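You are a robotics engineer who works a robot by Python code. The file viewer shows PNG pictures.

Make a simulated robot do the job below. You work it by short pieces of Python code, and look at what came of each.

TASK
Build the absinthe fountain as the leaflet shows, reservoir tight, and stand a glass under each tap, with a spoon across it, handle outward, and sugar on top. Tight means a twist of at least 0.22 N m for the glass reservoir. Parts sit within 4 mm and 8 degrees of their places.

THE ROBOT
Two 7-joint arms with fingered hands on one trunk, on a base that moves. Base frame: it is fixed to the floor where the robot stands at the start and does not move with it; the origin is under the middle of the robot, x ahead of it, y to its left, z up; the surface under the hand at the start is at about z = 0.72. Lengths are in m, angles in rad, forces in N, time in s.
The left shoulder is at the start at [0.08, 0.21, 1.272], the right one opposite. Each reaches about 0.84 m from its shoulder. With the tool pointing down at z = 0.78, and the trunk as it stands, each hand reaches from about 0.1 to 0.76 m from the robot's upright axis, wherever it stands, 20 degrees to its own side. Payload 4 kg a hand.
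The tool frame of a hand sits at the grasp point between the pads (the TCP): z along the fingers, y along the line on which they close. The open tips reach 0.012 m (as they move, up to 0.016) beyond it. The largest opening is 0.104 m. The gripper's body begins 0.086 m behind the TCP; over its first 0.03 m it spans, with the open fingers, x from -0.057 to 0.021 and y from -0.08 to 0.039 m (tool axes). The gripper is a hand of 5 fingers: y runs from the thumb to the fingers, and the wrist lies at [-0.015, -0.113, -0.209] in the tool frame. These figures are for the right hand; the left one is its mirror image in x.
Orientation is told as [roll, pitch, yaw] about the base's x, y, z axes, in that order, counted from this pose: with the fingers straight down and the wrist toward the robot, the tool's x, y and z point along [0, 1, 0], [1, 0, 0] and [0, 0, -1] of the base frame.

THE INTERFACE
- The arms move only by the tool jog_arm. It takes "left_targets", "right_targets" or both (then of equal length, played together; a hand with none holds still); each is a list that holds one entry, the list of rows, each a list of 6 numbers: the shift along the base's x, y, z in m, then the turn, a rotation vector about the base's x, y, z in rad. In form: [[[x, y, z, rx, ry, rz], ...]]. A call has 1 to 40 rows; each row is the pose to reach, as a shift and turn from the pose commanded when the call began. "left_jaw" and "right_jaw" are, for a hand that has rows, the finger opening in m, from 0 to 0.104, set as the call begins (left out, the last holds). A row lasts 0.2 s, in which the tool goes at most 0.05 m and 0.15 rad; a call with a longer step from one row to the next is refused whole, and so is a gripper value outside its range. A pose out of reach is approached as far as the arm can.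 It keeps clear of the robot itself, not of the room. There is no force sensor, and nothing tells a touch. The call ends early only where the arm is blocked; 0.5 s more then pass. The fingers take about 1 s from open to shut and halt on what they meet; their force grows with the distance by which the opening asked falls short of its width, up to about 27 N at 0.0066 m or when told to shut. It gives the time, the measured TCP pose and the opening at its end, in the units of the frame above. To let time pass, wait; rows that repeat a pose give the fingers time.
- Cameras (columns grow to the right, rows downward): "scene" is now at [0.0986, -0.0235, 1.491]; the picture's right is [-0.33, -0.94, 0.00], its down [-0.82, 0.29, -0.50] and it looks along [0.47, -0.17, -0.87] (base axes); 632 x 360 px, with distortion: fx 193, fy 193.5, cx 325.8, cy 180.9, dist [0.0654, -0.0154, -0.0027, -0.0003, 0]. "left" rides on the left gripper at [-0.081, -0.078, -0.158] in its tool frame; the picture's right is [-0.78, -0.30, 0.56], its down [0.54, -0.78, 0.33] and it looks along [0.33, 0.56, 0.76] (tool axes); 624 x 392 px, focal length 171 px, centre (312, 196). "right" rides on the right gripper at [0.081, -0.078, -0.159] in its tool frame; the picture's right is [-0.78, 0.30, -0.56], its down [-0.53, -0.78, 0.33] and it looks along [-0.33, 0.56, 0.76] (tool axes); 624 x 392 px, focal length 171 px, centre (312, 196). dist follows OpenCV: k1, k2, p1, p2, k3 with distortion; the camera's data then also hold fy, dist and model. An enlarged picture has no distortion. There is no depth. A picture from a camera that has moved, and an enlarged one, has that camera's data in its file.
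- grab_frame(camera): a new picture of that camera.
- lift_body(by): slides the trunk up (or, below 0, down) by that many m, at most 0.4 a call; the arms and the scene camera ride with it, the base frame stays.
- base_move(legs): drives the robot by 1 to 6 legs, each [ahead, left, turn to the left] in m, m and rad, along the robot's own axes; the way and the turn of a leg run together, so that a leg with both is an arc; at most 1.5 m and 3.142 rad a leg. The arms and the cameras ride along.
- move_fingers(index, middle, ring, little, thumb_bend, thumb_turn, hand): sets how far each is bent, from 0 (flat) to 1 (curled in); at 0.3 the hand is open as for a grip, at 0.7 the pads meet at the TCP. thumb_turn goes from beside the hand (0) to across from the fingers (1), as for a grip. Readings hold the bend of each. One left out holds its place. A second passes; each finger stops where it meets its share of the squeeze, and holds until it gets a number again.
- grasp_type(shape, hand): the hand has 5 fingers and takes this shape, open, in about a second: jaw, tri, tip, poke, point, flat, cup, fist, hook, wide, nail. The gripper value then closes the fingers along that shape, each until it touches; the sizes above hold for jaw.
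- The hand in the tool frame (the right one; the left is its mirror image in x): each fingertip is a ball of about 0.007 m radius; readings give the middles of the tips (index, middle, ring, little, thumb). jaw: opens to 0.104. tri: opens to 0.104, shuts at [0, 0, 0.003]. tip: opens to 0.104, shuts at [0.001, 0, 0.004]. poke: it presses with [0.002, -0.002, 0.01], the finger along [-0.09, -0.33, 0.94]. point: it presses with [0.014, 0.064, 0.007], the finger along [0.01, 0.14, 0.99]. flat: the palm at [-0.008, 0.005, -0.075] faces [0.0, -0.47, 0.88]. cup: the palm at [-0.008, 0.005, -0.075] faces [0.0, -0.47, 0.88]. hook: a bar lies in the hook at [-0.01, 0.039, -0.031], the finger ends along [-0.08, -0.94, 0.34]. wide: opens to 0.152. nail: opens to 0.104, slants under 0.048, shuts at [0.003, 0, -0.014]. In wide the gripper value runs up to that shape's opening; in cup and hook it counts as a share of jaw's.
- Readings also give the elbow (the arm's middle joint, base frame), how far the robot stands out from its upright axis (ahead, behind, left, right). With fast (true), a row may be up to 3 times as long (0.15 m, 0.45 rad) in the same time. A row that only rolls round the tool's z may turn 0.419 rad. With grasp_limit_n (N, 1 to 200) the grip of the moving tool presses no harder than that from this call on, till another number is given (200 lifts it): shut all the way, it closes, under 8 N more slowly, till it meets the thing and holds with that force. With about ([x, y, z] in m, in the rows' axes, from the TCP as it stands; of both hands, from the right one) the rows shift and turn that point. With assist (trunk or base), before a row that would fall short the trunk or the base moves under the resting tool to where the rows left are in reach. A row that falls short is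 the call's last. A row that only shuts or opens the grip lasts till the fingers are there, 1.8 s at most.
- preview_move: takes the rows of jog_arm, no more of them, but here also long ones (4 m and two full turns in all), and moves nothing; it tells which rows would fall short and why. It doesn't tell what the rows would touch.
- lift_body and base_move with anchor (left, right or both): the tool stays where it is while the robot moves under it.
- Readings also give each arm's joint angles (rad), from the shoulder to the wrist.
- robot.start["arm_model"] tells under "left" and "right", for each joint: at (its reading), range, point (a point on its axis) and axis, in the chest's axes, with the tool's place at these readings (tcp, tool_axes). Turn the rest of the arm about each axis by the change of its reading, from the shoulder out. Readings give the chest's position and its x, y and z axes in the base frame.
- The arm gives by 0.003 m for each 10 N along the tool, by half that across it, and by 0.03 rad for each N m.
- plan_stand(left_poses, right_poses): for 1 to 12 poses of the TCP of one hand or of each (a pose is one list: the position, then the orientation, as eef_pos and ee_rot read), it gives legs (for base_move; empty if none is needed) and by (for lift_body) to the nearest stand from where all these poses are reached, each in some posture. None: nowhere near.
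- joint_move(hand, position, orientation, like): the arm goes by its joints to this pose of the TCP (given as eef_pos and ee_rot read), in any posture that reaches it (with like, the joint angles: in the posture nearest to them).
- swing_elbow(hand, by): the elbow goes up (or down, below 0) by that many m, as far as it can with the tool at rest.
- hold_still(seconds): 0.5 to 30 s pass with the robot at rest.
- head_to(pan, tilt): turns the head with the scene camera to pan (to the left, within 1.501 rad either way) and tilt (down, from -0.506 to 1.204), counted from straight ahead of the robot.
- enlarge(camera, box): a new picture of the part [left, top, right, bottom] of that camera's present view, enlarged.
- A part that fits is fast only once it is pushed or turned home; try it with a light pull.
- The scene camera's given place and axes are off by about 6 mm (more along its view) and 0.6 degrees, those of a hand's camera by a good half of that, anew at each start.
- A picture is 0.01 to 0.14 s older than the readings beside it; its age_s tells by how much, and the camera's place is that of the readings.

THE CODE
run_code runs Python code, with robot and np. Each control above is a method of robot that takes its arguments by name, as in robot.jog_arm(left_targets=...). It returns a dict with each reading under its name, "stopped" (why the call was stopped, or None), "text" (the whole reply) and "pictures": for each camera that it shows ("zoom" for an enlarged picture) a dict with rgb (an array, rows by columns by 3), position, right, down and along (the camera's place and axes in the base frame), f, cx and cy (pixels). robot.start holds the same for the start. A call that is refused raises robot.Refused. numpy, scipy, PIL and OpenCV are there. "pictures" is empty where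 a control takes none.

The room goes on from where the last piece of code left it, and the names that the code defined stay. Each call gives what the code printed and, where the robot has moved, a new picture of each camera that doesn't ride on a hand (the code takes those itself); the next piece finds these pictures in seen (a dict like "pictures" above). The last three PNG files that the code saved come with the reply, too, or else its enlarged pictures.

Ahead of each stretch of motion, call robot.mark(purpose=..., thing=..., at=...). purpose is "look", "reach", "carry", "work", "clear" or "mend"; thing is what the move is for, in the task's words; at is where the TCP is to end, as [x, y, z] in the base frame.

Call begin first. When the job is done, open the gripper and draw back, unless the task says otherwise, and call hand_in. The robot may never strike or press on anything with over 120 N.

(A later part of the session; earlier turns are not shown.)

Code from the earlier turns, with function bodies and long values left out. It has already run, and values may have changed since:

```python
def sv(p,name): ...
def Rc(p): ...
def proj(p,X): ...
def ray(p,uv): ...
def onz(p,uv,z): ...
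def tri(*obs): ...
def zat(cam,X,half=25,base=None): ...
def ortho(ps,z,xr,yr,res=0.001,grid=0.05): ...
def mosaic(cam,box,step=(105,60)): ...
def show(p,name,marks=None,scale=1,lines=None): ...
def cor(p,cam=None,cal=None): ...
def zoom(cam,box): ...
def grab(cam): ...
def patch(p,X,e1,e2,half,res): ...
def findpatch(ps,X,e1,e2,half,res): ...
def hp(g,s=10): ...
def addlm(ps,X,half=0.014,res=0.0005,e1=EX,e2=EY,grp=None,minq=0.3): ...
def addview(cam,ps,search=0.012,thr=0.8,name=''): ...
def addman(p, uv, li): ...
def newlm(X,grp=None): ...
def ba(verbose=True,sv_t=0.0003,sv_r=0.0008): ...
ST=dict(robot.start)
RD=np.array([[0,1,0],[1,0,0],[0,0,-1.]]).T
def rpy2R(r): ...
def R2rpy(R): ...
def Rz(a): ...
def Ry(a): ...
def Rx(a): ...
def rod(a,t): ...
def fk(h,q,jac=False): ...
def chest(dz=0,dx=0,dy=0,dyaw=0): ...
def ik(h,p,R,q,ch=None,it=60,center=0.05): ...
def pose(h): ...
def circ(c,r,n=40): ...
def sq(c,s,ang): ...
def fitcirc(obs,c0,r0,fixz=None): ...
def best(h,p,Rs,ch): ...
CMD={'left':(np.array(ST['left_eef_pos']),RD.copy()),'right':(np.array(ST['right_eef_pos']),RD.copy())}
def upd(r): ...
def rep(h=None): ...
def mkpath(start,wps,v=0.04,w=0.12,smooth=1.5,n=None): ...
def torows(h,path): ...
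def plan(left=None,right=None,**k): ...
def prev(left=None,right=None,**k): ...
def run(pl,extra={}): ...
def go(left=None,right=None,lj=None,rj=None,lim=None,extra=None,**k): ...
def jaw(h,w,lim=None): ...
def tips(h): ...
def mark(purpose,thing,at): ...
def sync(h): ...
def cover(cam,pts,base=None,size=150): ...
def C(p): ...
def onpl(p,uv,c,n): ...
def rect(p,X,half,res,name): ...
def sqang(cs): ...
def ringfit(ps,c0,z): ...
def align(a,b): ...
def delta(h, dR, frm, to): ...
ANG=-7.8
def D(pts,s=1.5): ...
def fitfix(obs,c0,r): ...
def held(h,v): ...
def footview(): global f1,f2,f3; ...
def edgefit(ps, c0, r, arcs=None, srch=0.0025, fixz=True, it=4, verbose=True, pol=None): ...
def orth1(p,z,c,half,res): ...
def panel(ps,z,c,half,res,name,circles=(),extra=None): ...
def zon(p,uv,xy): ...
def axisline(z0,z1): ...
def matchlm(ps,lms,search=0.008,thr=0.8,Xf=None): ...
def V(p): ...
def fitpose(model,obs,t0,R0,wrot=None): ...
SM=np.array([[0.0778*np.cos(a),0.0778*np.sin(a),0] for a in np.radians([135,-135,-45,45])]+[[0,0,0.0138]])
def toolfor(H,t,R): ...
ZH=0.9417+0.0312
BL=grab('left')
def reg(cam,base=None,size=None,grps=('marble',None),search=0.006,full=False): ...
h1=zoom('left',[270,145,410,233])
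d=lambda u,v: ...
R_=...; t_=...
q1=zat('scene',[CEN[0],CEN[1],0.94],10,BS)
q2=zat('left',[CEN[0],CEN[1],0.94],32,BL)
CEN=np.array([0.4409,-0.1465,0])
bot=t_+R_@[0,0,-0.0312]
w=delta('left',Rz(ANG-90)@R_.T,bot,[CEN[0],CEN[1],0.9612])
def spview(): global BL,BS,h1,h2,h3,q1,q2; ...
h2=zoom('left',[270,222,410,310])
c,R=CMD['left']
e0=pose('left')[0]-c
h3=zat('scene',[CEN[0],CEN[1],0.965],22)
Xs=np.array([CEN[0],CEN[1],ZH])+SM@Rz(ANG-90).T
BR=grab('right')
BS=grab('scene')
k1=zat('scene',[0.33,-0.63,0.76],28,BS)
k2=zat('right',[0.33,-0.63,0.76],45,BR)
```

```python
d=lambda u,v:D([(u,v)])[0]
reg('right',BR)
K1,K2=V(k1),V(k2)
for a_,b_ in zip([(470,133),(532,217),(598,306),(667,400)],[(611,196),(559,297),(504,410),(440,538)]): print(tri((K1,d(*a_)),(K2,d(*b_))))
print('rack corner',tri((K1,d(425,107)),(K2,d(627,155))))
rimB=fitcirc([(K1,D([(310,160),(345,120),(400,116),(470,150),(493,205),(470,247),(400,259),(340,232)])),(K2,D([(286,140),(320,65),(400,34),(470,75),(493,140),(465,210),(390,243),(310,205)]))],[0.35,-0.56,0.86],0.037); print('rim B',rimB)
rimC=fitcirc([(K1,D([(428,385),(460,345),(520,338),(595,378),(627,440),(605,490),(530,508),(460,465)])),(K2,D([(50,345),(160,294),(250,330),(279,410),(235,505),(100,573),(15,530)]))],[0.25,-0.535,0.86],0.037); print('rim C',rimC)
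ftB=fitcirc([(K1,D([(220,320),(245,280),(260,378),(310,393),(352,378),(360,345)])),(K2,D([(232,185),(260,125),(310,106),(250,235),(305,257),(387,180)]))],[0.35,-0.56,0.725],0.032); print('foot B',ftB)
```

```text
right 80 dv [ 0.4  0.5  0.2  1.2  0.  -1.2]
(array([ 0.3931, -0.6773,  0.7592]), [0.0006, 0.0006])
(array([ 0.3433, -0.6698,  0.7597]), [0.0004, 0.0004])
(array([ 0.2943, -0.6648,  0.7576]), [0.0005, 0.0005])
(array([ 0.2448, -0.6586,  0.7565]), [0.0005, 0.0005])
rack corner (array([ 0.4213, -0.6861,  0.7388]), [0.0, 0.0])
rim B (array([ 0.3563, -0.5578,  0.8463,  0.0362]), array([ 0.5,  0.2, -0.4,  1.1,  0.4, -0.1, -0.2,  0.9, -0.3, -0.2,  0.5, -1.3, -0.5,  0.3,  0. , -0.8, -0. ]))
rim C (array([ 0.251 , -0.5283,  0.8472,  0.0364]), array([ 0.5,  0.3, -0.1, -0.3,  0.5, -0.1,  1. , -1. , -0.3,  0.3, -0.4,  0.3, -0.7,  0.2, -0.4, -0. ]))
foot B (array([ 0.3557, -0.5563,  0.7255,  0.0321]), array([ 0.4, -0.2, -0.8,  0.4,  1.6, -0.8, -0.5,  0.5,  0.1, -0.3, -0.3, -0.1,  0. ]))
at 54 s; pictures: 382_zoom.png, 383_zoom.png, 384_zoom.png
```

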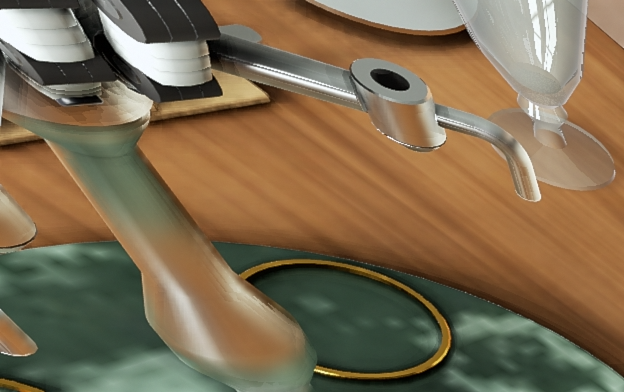

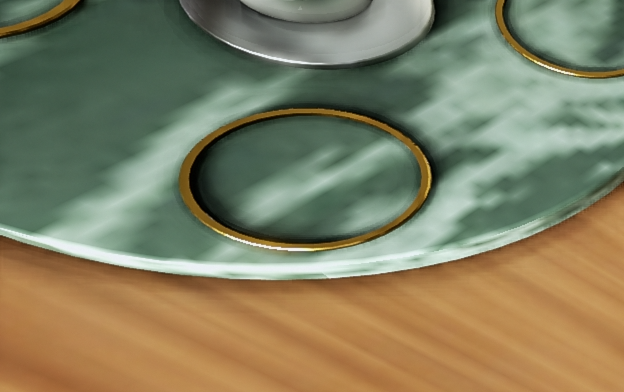

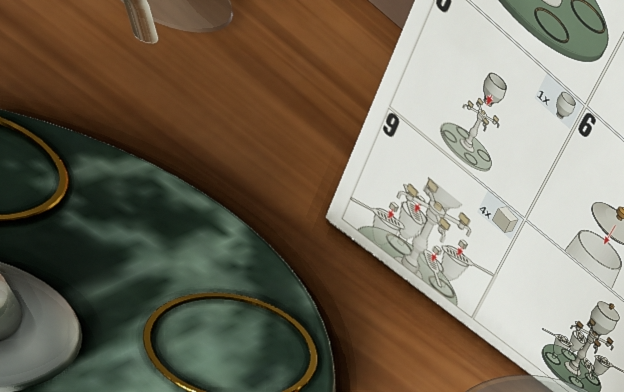

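```python
KEYS=[np.array(k) for k in [(0.2465,-0.646,0.7585),(0.296,-0.652,0.7585),(0.345,-0.657,0.7585),(0.395,-0.6645,0.7585)]]
Rk=Rz(-7.8)@RD
mark('clear','spider (tap cross)',[0.50,0.12,0.97])
c,R=CMD['left']
go([(c+[0,0,0.003],R)],lj=0.07,v=0.004)
upd(robot.grasp_type(shape='tri',hand='right'))
c,R=CMD['left']
Lw=[(c+[0,0,0.055],R,0.02),([0.48,0.03,1.03],Rz(-97.8)@RD),([0.50,0.12,0.97],Rz(-97.8)@RD)]
Rw=[(KEYS[0]+[0,0,0.14],Rk),(KEYS[0]+[0,0,0.03],Rk,0.025)]
prev(Lw,Rw)
mark('reach','tap key 1',KEYS[0])
go(Lw,Rw,rj=0.028); rep(); print(ST['right_fingertips'])
BL=grab('left');BR=grab('right');BS=grab('scene')
k2=zat('right',KEYS[0],40,BR); show(k2,'a.png',marks=KEYS+list(tips('right')),scale=1.5)
h3=zat('scene',[CEN[0],CEN[1],0.965],24,BS); show(h3,'b.png',marks=Xs,scale=1.5)
h2=zat('left',[CEN[0],CEN[1],0.965],40,BL); show(h2,'c.png',marks=Xs,scale=1.5)
```

```text
12 rows: every row is in reach
left fingertips at the last pose, as now bent (base frame): [[0.486, 0.08, 0.967], [0.502, 0.077, 0.967], [0.526, 0.124, 1.025], [0.537, 0.123, 1.032], [0.506, 0.163, 0.968]]
right fingertips at the last pose, as now bent (base frame): [[0.306, -0.645, 0.786], [0.305, -0.663, 0.785], [0.237, -0.669, 0.841], [0.234, -0.681, 0.846], [0.189, -0.638, 0.787]]
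left [0.5011 0.12   0.9714] [ -0.2   0.1 -97.7] w 0.0725 err mm [1.1 0.  1.4] deg [0.14 0.15 0.05] q [0.84, 0.688, -0.859, 1.628, 1.234, -1.847, -1.138]
right [ 0.2475 -0.6425  0.7869] [-0.1  0.3 -7.8] w 0.0287 err mm [ 1.   3.5 -1.6] deg [-0.02  0.29 -0.05] q [1.543, 0.49, -0.316, 1.042, 0.775, -1.344, -1.365]
t 60.5 stopped None chest [0.0517, -0.0047, 1.2689] [0.0496, -0.0037, -0.133]
[[0.009, 0.0206, 0.0044], [-0.0091, 0.021, 0.0038], [-0.0247, -0.0071, -0.0555], [-0.0364, -0.009, -0.0632], [0.0004, -0.021, 0.0033]]
at 61 s; pictures: scene, a.png, b.png, c.png
```

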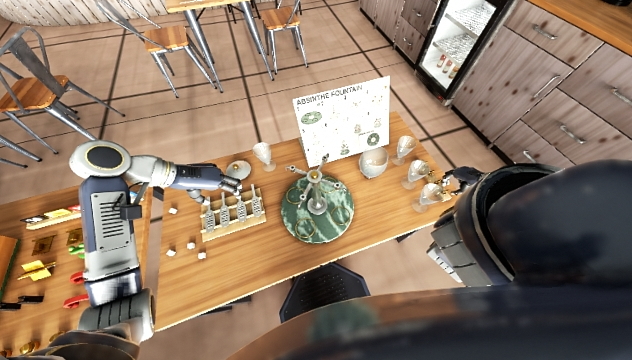

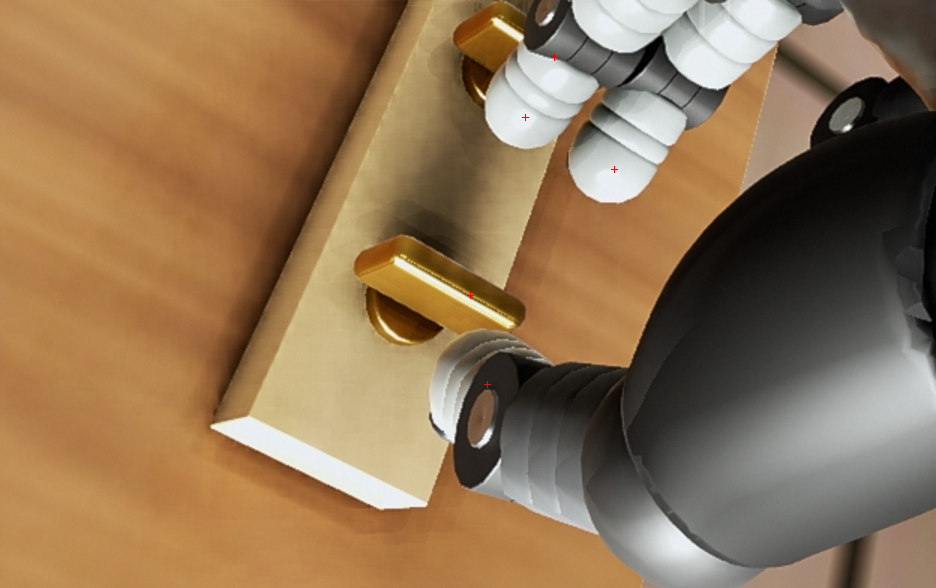

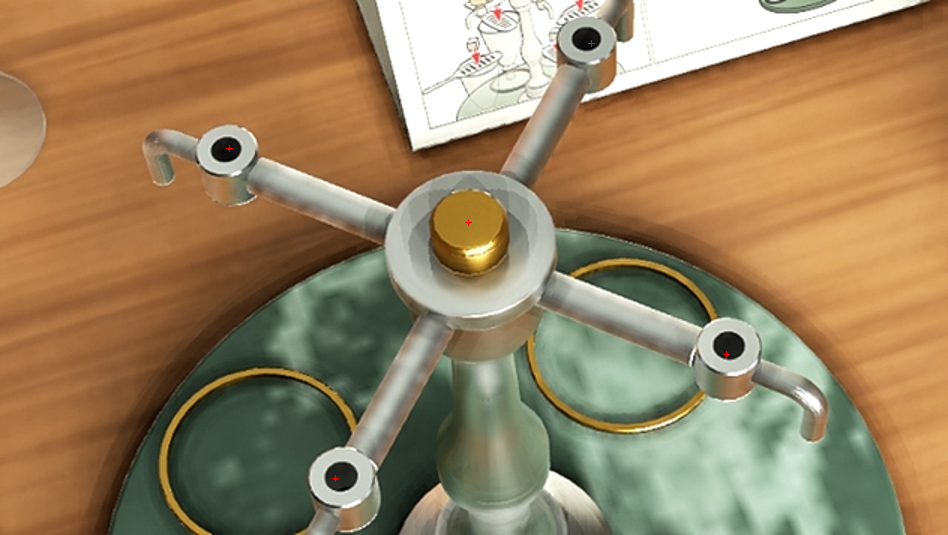

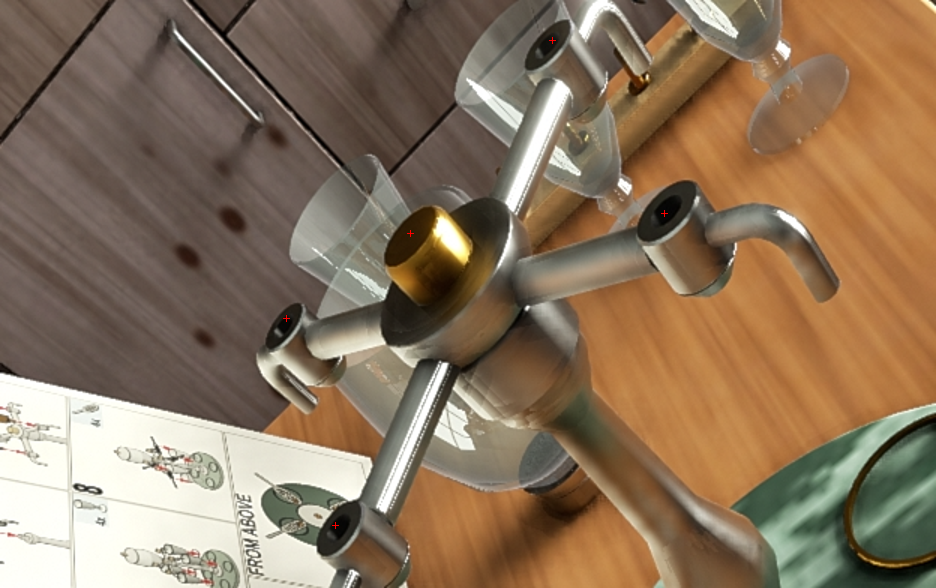

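```python
reg('left',BL); reg('scene',BS)
H2,H3=V(h2),V(h3)
HOLE=[tri((H3,d(*a_)),(H2,d(*b_))) for a_,b_ in zip([(226,149),(341,476),(729,345),(586,39)],[(339,527),(668,210),(547,45),(284,325)])]
for h in HOLE: print(h)
HOLE=np.array([h[0] for h in HOLE]); print(HOLE.mean(0),np.degrees(np.arctan2(*(HOLE-HOLE.mean(0)).T[1::-1])))
K2=V(K2); K3=C(k2)
print(tri((K3,d(463,280)),(K2,d(412,522)),(V(k1),d(641,405))))
print('ends',tri((K3,d(404,245)),(K2,d(386,509))),tri((K3,d(523,314)),(K2,d(439,538)),(V(k1),d(667,400))))
print('rack corners',tri((K3,d(250,416)),(V(k1),d(622,498))),tri((K3,d(426,506)),(V(k1),d(691,470))),tri((K3,d(212,426)),(V(k1),d(603,513))))
print(fitcirc([(K3,D([(366,300),(375,330),(405,345),(435,335)]))],KEYS[0],0.007,fixz=0.7385))
panel([K3],0.7585,KEYS[0],0.025,0.0001,'a.png')
```

```text
left 73 dv [-0.1 -0.   0.3  0.4 -0.7 -0. ]
scene 86 dv [-0.2 -0.   0.  -0.2 -0.1  0.1]
(array([ 0.5029, -0.0981,  0.9729]), [0.0001, 0.0001])
(array([ 0.3935, -0.0854,  0.9728]), [0.0004, 0.0004])
(array([ 0.3811, -0.195 ,  0.9728]), [0.0, 0.0])
(array([ 0.4902, -0.2073,  0.9729]), [0.0, 0.0])
[ 0.4419 -0.1465  0.9728] [  38.4219  128.4431 -141.3703  -51.5659]
(array([ 0.2478, -0.6436,  0.7605]), [0.0006, 0.0005, 0.0004])
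ends (array([ 0.2495, -0.6315,  0.7613]), [0.0007, 0.0007]) (array([ 0.2453, -0.6561,  0.7603]), [0.0012, 0.0007, 0.0013])
rack corners (array([ 0.2206, -0.6217,  0.7387]), [0.0005, 0.0005]) (array([ 0.2157, -0.6557,  0.7413]), [0.0003, 0.0003]) (array([ 0.2203, -0.6211,  0.7231]), [0.0003, 0.0003])
(array([ 0.2485, -0.6438,  0.7585,  0.0082]), array([-0.1,  0.2, -0.2,  0.1,  0. ]))
at 61 s; pictures: a.png
```

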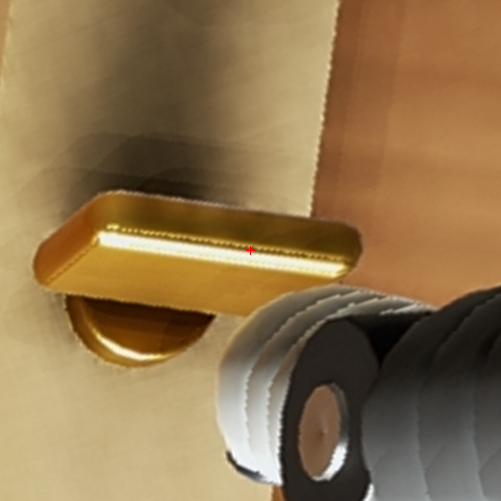

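```python
def rel(h,p,R=None):
    # commanded pose that should give the measured pose p (keeps the present following error)
    pm,Rm=pose(h); return (CMD[h][0]+np.array(p)-pm, CMD[h][1] if R is None else R)
g=np.array([0.2478,-0.6436,0.755])
go(right=[rel('right',g)],v=0.015); rep('right')
jaw('right',0.0,lim=12); rep('right'); print(ST['right_fingertips'])
c,R=CMD['right']
pK,RK=pose('right')
k3=zat('right',g,32); show(k3,'a.png',marks=list(tips('right')))
mark('carry','tap key 1',HOLE[0]+[0,0,0.035])
go(right=[(c+[0,0,0.03],R)],v=0.012); rep('right'); print(ST['right_fingertips'])
k4=zat('right',pose('right')[0]-[0,0,0.008],32); show(k4,'b.png',marks=list(tips('right')),scale=1.5)
k5=zat('scene',pose('right')[0]-[0,0,0.008],10); show(k5,'c.png',marks=list(tips('right')),scale=1.5)
```

```text
right [ 0.2478 -0.6471  0.7568] [-0.1  0.3 -7.8] w 0.0287 err mm [1.  0.  0.2] deg [-0.02  0.29 -0.05] q [1.522, 0.504, -0.305, 0.918, 0.794, -1.26, -1.436]
t 61.8 stopped None chest [0.0517, -0.0047, 1.2689] [0.0496, -0.0037, -0.133]
right [ 0.2478 -0.6469  0.7566] [-0.1  0.3 -7.8] w 0.0024 err mm [1.  0.2 0. ] deg [-0.02  0.29 -0.05] q [1.522, 0.503, -0.307, 0.92, 0.794, -1.26, -1.436]
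t 63.7 stopped None chest [0.0518, -0.0046, 1.2689] [0.0496, -0.0037, -0.133]
[[0.0087, 0.0074, 0.0039], [-0.0077, 0.0068, 0.0029], [-0.0249, -0.0069, -0.0601], [-0.0364, -0.0062, -0.0662], [-0.0004, -0.0084, 0.0018]]
right [ 0.2467 -0.6476  0.7884] [-0.1  0.3 -7.8] w 0.0023 err mm [-0.1 -0.5  1.8] deg [-0.07  0.3  -0.05] q [1.553, 0.508, -0.342, 1.019, 0.792, -1.332, -1.365]
t 64.8 stopped None chest [0.0516, -0.0047, 1.269] [0.0496, -0.0037, -0.133]
[[0.0086, 0.0064, 0.0038], [-0.0077, 0.0068, 0.0029], [-0.0252, -0.0043, -0.0662], [-0.0369, -0.0053, -0.0716], [-0.0004, -0.0084, 0.0018]]
at 65 s; pictures: scene, a.png, b.png, c.png
```

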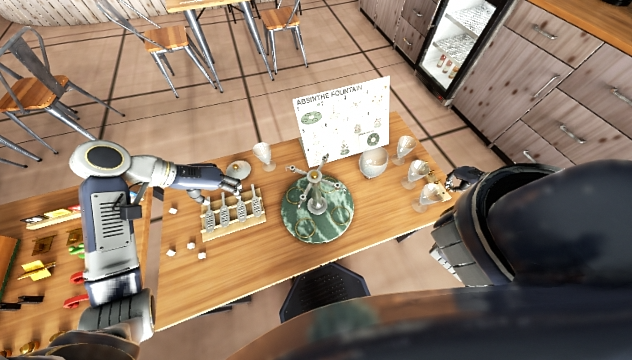

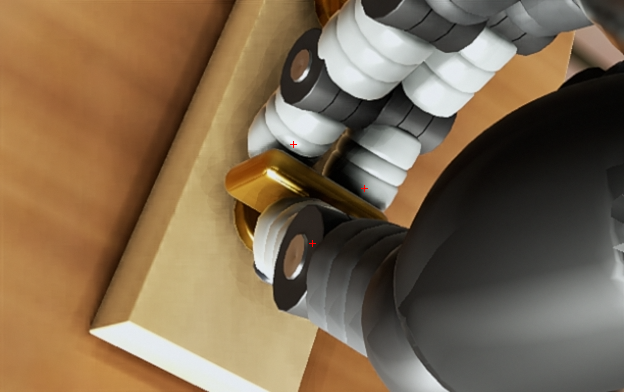

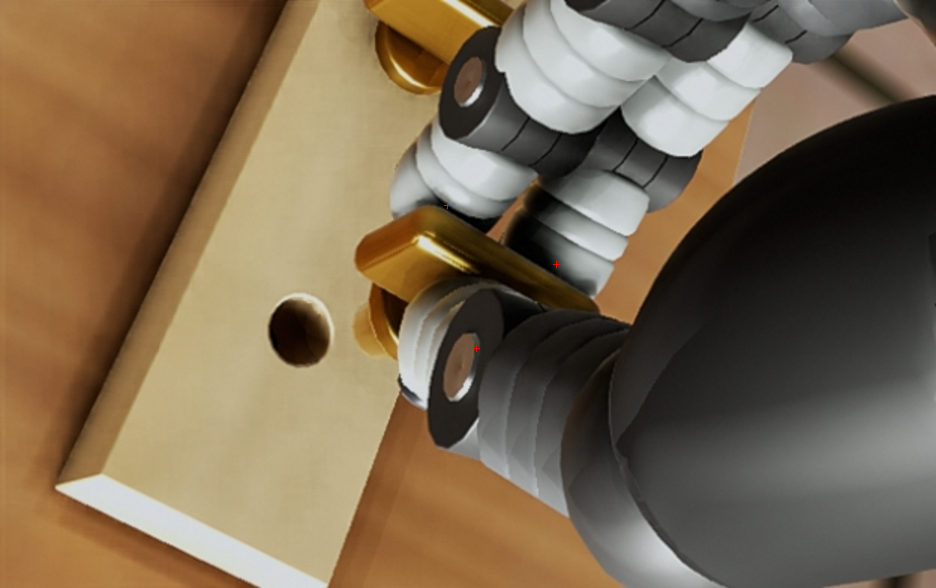

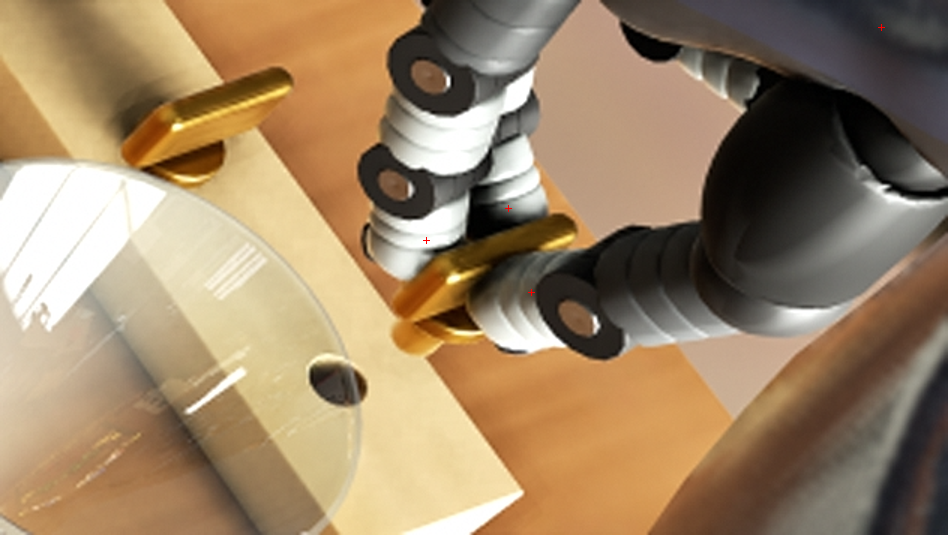

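```python
pinH=RK.T@(np.array([0.2478,-0.6436,0.727])-pK); print(pinH)
def keycarry(i,up=0.008):
    c,R=CMD['right']; t=HOLE[i]+[0,0,up]-Rk@pinH
    return [(np.array([c[0],c[1],0.89]),Rk),([0.5*c[0]+0.5*t[0],0.45*c[1]+0.55*t[1],1.045],Rk),(t+[0,0,0.03],Rk),(t,Rk,0.015)]
Rw=keycarry(0); prev(right=Rw)
go(right=Rw); rep('right')
def keyview(i,regl=False):
    global ka,kb,kc,BL,BR,BS
    BL=grab('left');BR=grab('right');BS=grab('scene'); X=HOLE[i]+[0,0,0.012]
    if regl: reg('left',BL)
    ka=zat('right',X,32,BR); kb=zat('left',X,20,BL); kc=zat('scene',X,10,BS)
    pin=held('right',pinH)
    for f,n in zip([ka,kb,kc],'abc'): show(V(f),n+'.png',marks=[pin],lines=[circ(HOLE[i],0.0042)],scale=1.5)
    print('pin by hand',pin,'hole',HOLE[i])
keyview(0)
```

```text
[ 0.0033 -0.0003  0.0296]
23 rows: every row is in reach
right fingertips at the last pose, as now bent (base frame): [[0.511, -0.093, 1.007], [0.51, -0.11, 1.008], [0.497, -0.125, 1.077], [0.494, -0.137, 1.082], [0.495, -0.1, 1.009]]
right [ 0.5034 -0.103   1.0113] [-0.1  0.3 -7.8] w 0.0024 err mm [ 0.7 -1.6  0.8] deg [-0.02  0.29 -0.05] q [0.183, 0.661, -0.923, 1.909, 0.089, -1.838, 0.803]
t 70.6 stopped None chest [0.0538, -0.0024, 1.2695] [0.0496, -0.0037, -0.133]
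pin by hand [ 0.5034 -0.0997  0.9817] hole [ 0.5029 -0.0981  0.9729]
at 71 s; pictures: scene, a.png, b.png, c.png
```

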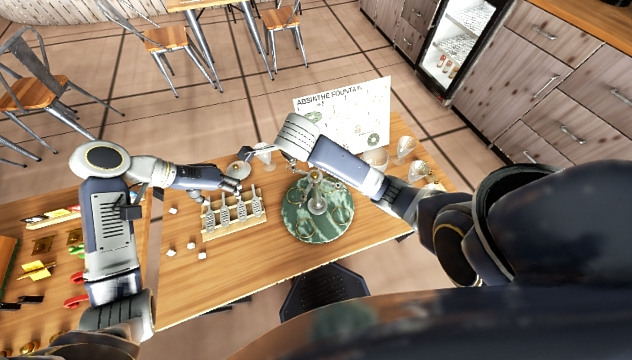

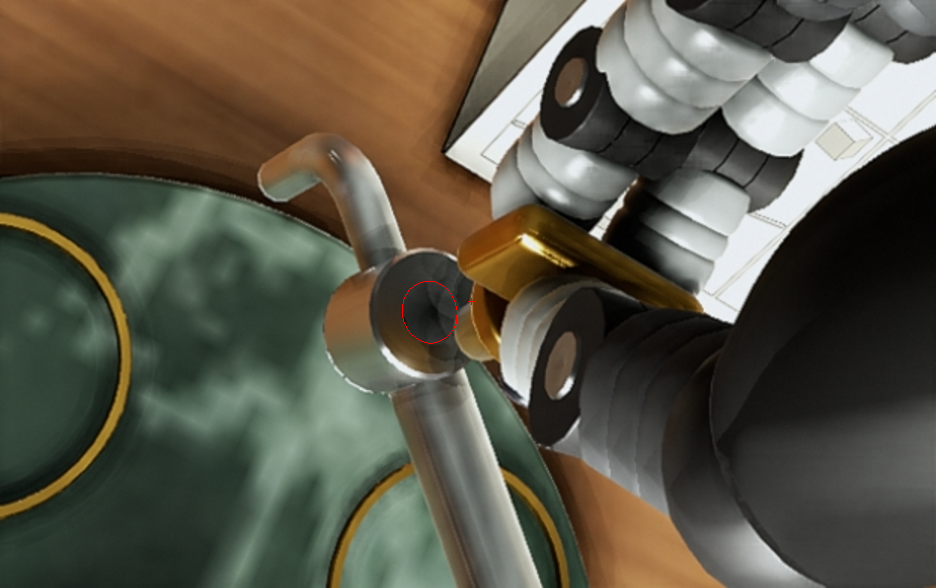

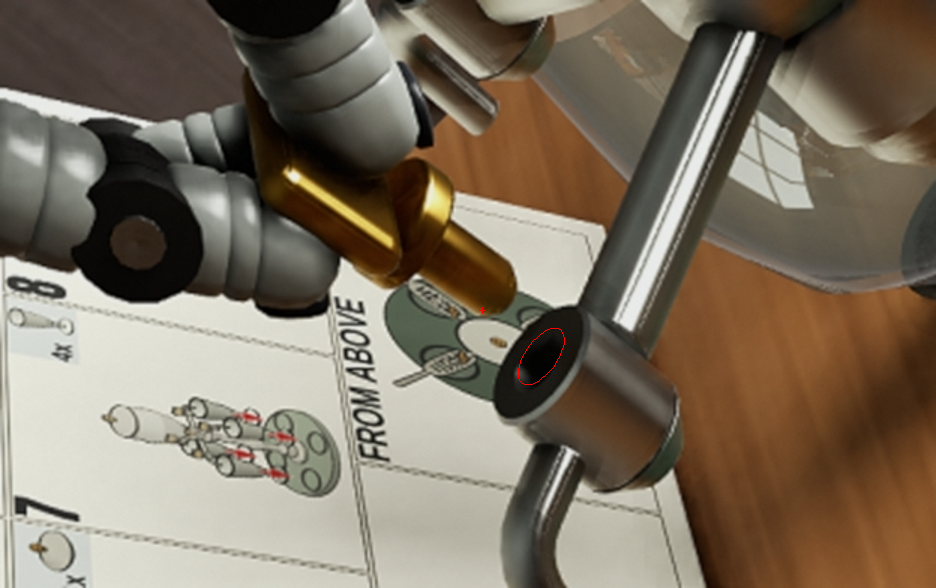

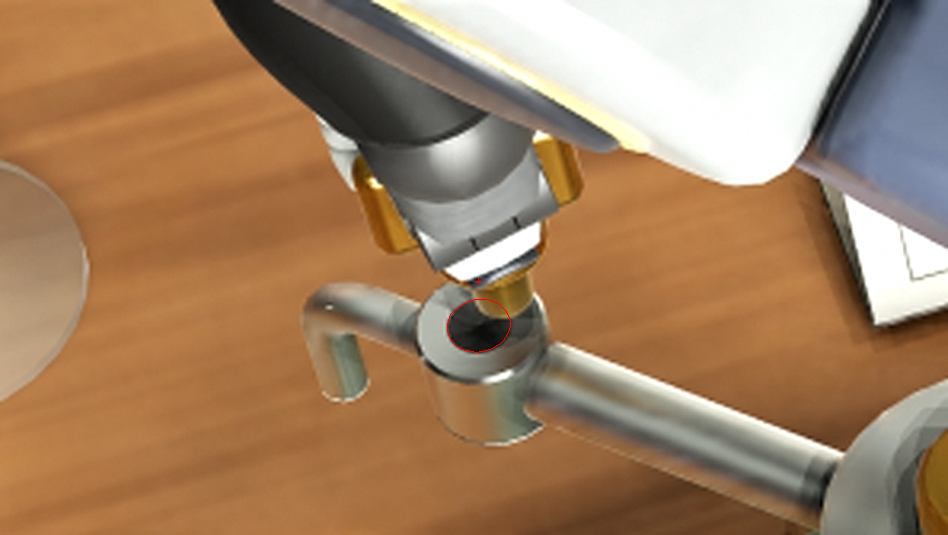

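```python
reg('right',BR,grps=('marble',))
tp=tri((V(ka),d(480,331)),(V(kb),d(496,289)),(V(kc),d(505,294))); print(tp, tp[0]-HOLE[0])
print(tri((V(kb),d(496,289)),(V(kc),d(505,294)))[0]-HOLE[0])
def pinover(tp,i):
    for f,n in zip([ka,kb,kc],'abc'): show(V(f),n+'.png',lines=[circ(HOLE[i],0.0042),circ(tp,0.0036),circ(tp+[0,0,0.013],0.008)],scale=1.5)
pinover(tp[0],0)
```

```text
right 25 dv [-0.   0.1  0.1  1.1  0.3  1.1]
(array([ 0.5005, -0.1022,  0.9811]), [0.0001, 0.0002, 0.0001]) [-0.0024 -0.0041  0.0082]
[-0.0023 -0.0041  0.0082]
at 71 s; pictures: a.png, b.png, c.png
```

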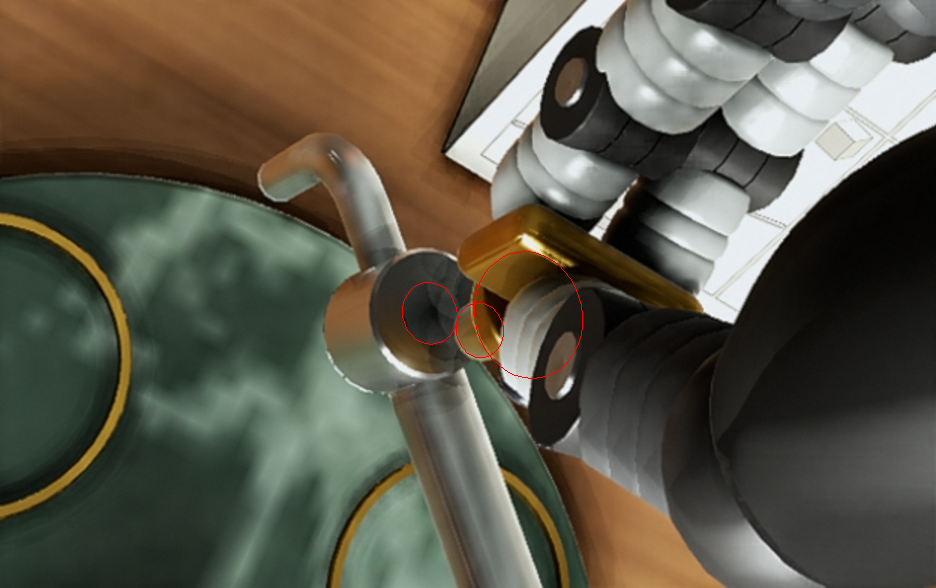

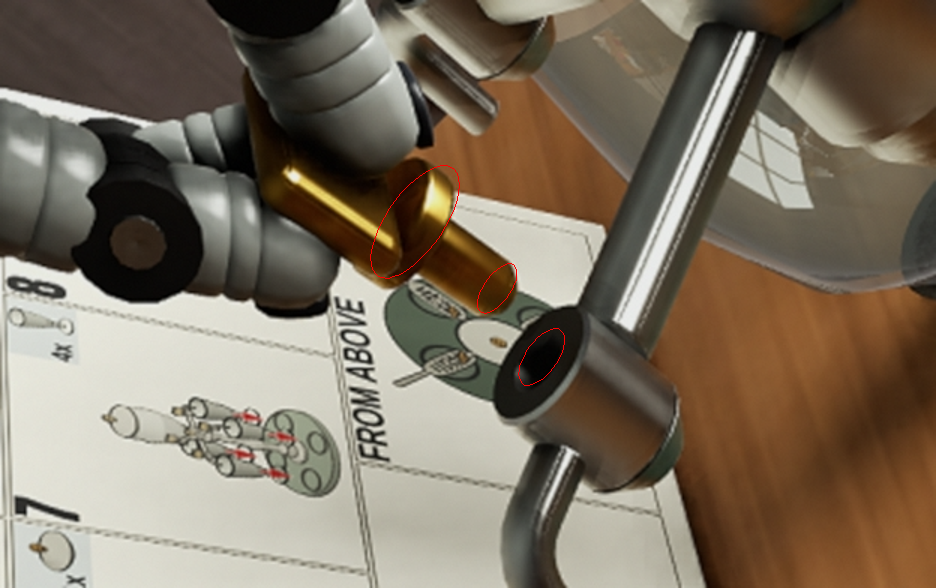

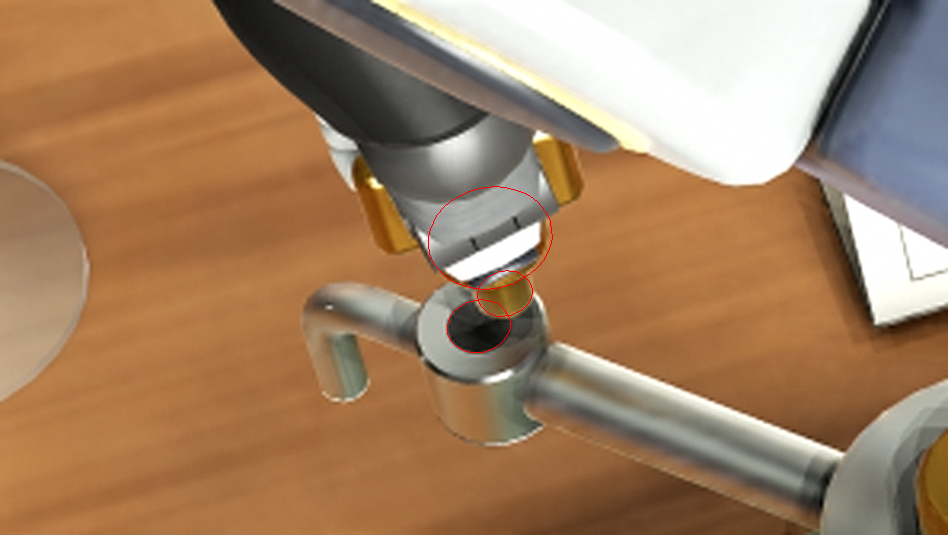

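```python
pR,RR=pose('right'); pinH=RR.T@(tp[0]-pR); print(pinH)
c,R=CMD['right']
go(right=[(c+[0.0024,0.0036,-0.006],R)],v=0.004); rep('right')
keyview(0)
```

```text
[ 0.0005 -0.0028  0.0302]
right [ 0.5057 -0.0977  1.0052] [-0.1  0.3 -7.7] w 0.0023 err mm [0.6 0.1 0.7] deg [-0.07  0.36  0.07] q [0.173, 0.653, -0.932, 1.89, 0.077, -1.819, 0.813]
t 71.6 stopped None chest [0.0539, -0.0023, 1.2695] [0.0496, -0.0037, -0.133]
pin by hand [ 0.5028 -0.0969  0.975 ] hole [ 0.5029 -0.0981  0.9729]
at 72 s; pictures: scene, a.png, b.png, c.png
```

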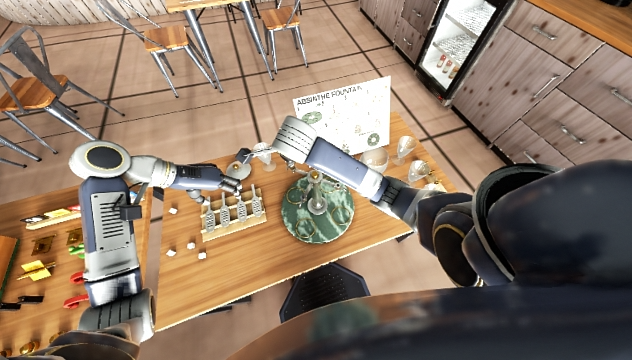

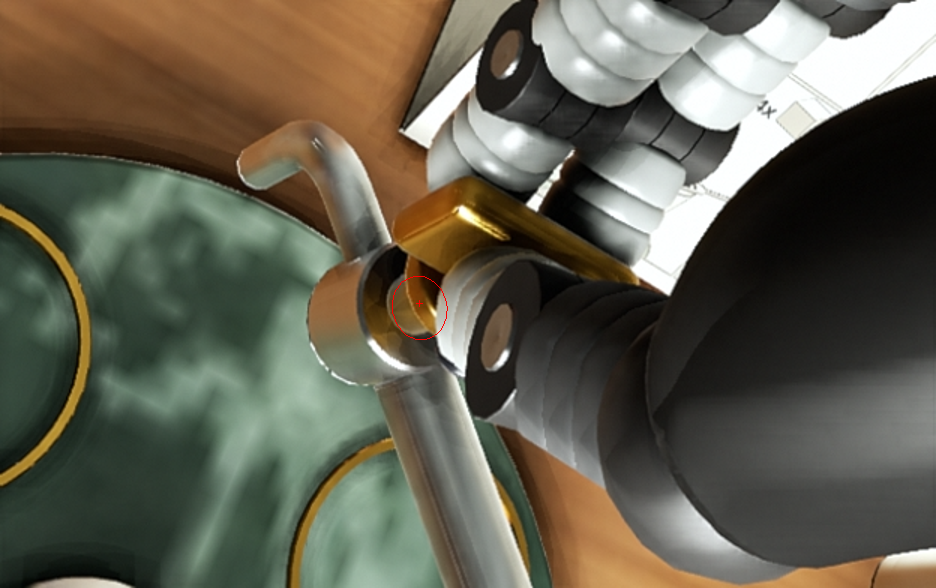

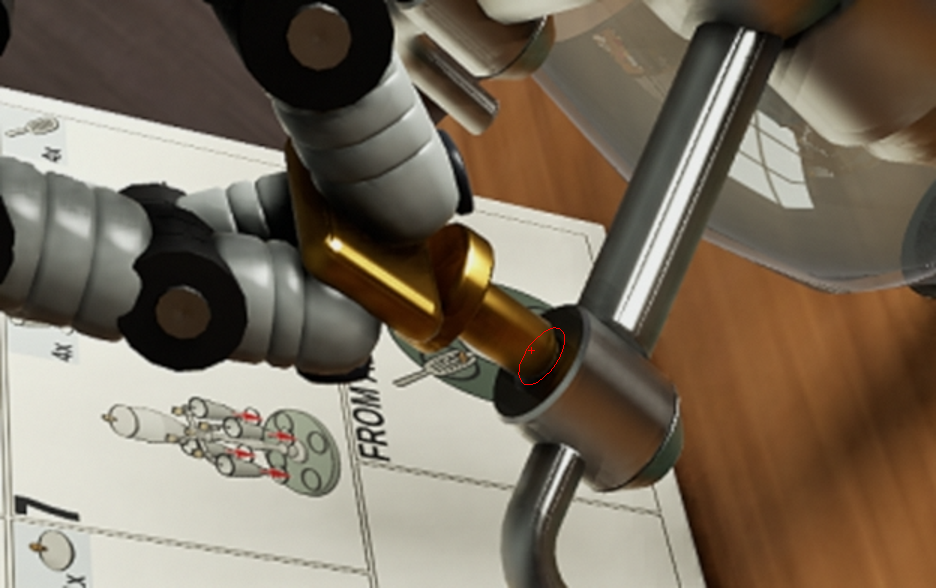

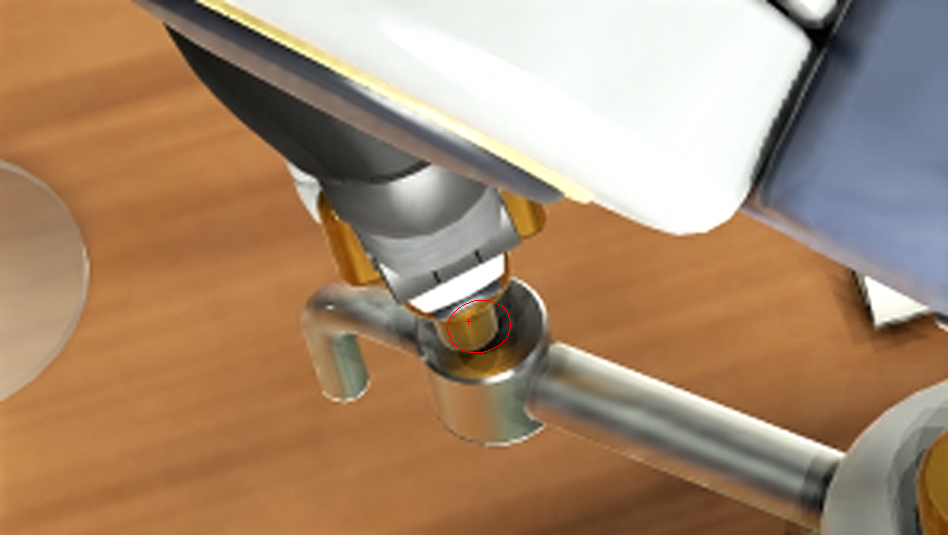

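```python
c,R=CMD['right']
go(right=[(c+[0.0,-0.0015,0],R),(c+[0.0,-0.0015,-0.0045],R)],v=0.002); rep('right')
keyview(0)
```

```text
right [ 0.5059 -0.0999  1.0002] [-0.2  0.3 -8. ] w 0.0023 err mm [ 0.8 -0.6  0.2] deg [-0.18  0.37 -0.16] q [0.182, 0.644, -0.934, 1.888, 0.072, -1.806, 0.806]
t 72.7 stopped None chest [0.0539, -0.0023, 1.2695] [0.0496, -0.0037, -0.133]
pin by hand [ 0.503  -0.0991  0.97  ] hole [ 0.5029 -0.0981  0.9729]
at 73 s; pictures: scene, a.png, b.png, c.png
```

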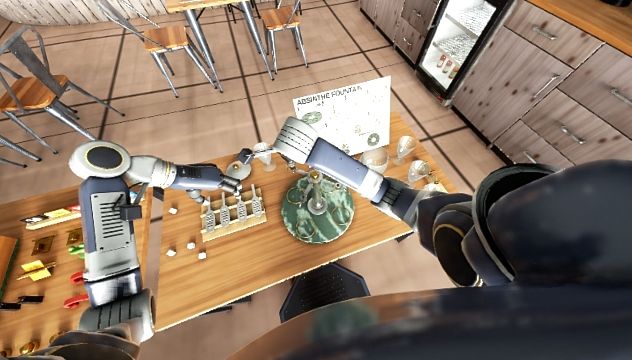

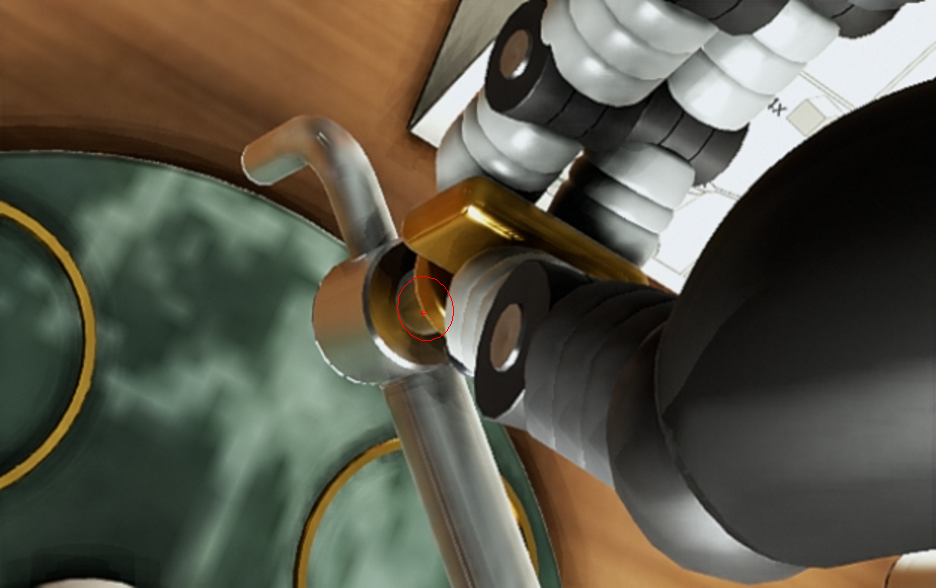

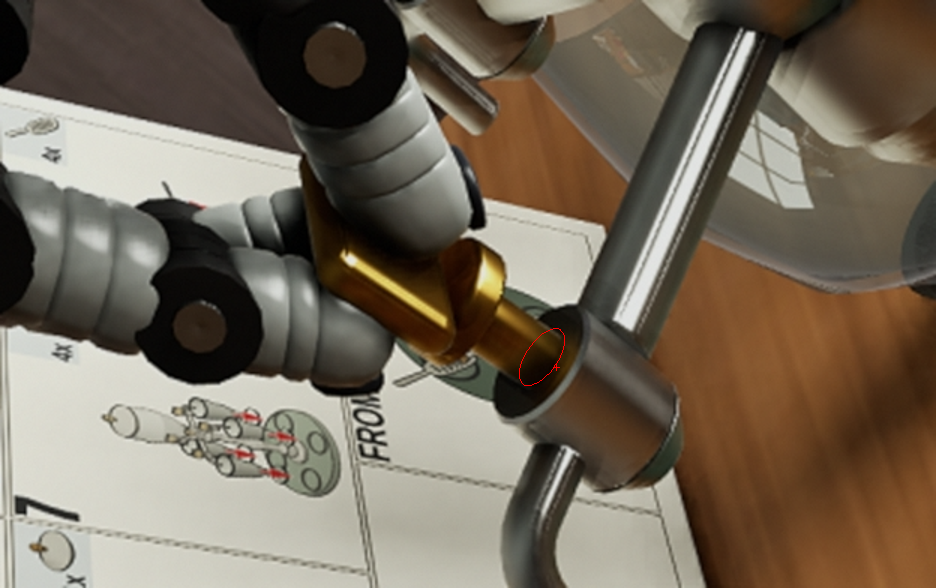

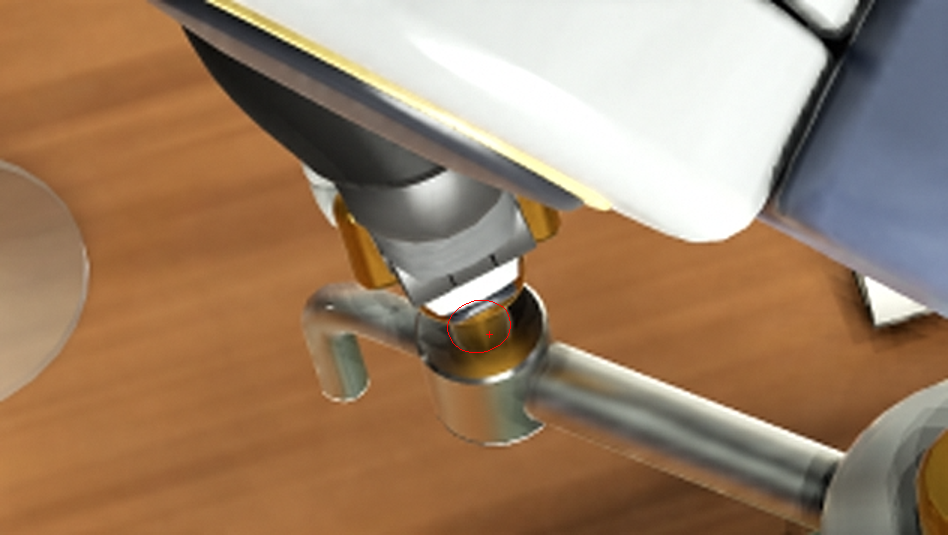

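```python
c,R=CMD['right']
go(right=[(c+[0.0,0.0,-0.0115],R)],v=0.004); rep('right')
keyview(0)
```

```text
right [ 0.5057 -0.0993  0.9902] [-0.1  0.3 -8. ] w 0.0023 err mm [ 0.6 -0.   1.7] deg [-0.07  0.36 -0.16] q [0.194, 0.614, -0.949, 1.878, 0.052, -1.772, 0.803]
t 73.9 stopped None chest [0.0537, -0.0024, 1.2695] [0.0496, -0.0037, -0.133]
pin by hand [ 0.5028 -0.0985  0.96  ] hole [ 0.5029 -0.0981  0.9729]
at 74 s; pictures: scene, a.png, b.png, c.png
```

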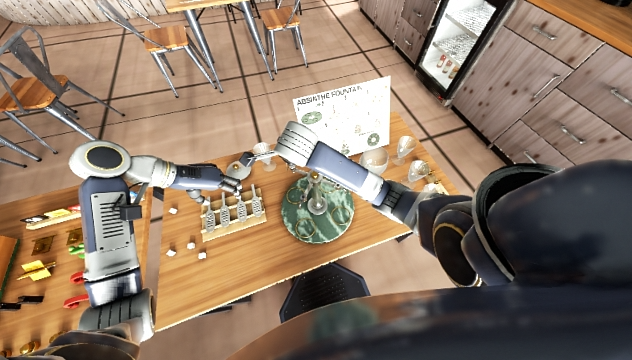

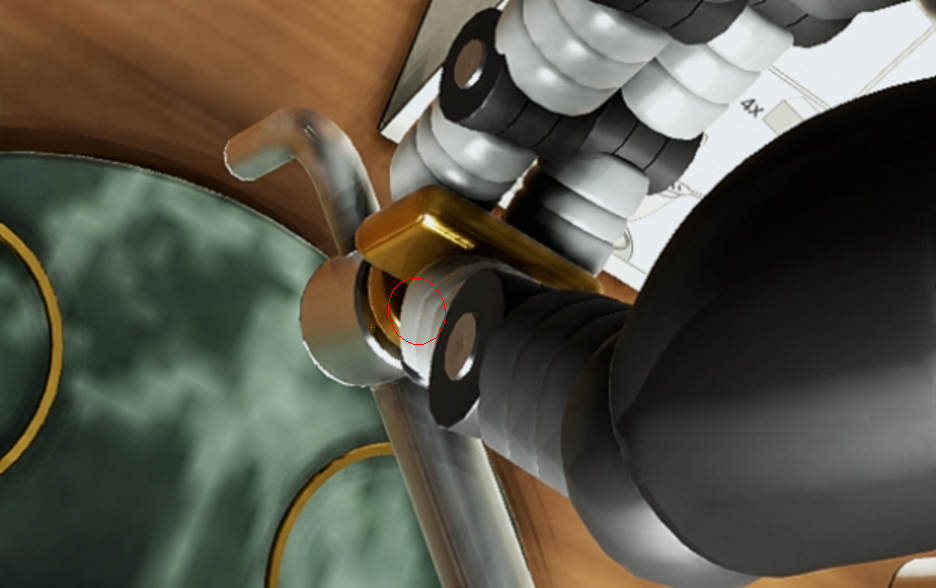

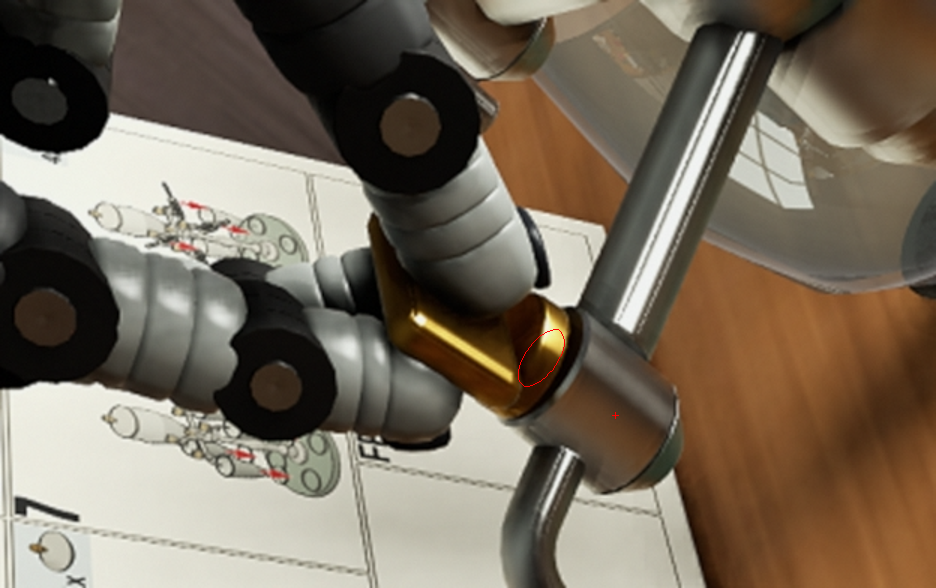

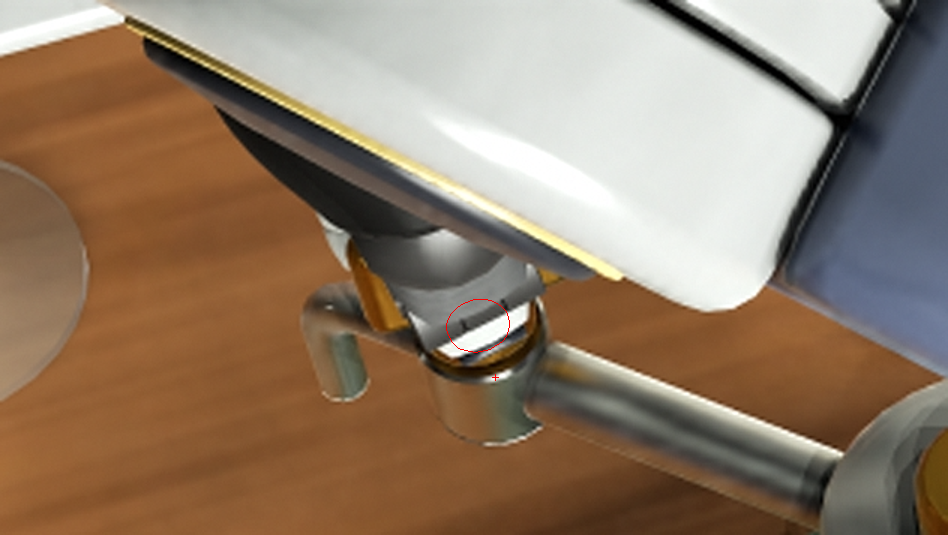

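```python
c,R=CMD['right']
mark('work','tap key 1',c+[0,0,-0.001])
go(right=[(c+[0.0,0.0,-0.0025],R)],v=0.004); rep('right')
kb=zat('left',HOLE[0]+[0,0,0.012],20); show(V(kb),'a.png',lines=[circ(HOLE[0],0.0088)],scale=1.2)
mark('clear','tap key 1',c+[0,0,0.05])
go(right=[(c+[0.0,0.0,-0.0005],R)],rj=0.028,v=0.004)
ax=np.array([np.cos(np.radians(ANG)),np.sin(np.radians(ANG)),0])
KEYS=[np.array([0.2478,-0.6436,0.7607])+0.05*i*ax for i in range(4)]
def keyfetch(i):
    c,R=CMD['right']; k=KEYS[i]
    return [(c+[0,0,0.045],Rk,0.025),([0.5*c[0]+0.5*k[0],0.5*c[1]+0.5*k[1],1.04],Rk),([k[0],k[1],0.90],Rk),(k+[0,0,0.022],Rk,0.03)]
Rw=keyfetch(1); prev(right=Rw)
mark('reach','tap key 2',KEYS[1])
go(right=Rw); rep('right')
kb=zat('left',HOLE[0]+[0,0,0.012],20); show(V(kb),'b.png',lines=[circ(HOLE[0],0.0088)],scale=1.2)
def keyloc(i):
    global k2
    k2=zat('right',KEYS[i],32); panel([k2],0.7607,KEYS[i],0.03,0.0001,'c.png',extra=[sq(KEYS[i],0.006,ANG)+0,[KEYS[i]+Rz(ANG)@[0,s,0] for s in (-0.013,0.013)]])
keyloc(1)
```

```text
right [ 0.5076 -0.0983  0.9872] [-0.3  0.2 -7.8] w 0.0015 err mm [2.5 1.  1.2] deg [-0.26  0.21  0.01] q [0.199, 0.604, -0.955, 1.876, 0.044, -1.763, 0.803]
t 74.7 stopped None chest [0.0539, -0.0022, 1.2695] [0.0496, -0.0037, -0.133]
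23 rows: every row is in reach
right fingertips at the last pose, as now bent (base frame): [[0.319, -0.645, 0.779], [0.317, -0.661, 0.779], [0.289, -0.674, 0.846], [0.287, -0.686, 0.851], [0.277, -0.647, 0.781]]
right [ 0.301  -0.6496  0.7842] [-0.2  0.3 -7.9] w 0.028 err mm [3.7 0.8 1.5] deg [-0.13  0.31 -0.11] q [1.438, 0.548, -0.379, 0.955, 0.806, -1.23, -1.269]
t 81.5 stopped None chest [0.0526, -0.0037, 1.2704] [0.0496, -0.0037, -0.133]
at 82 s; pictures: scene, a.png, b.png, c.png
```

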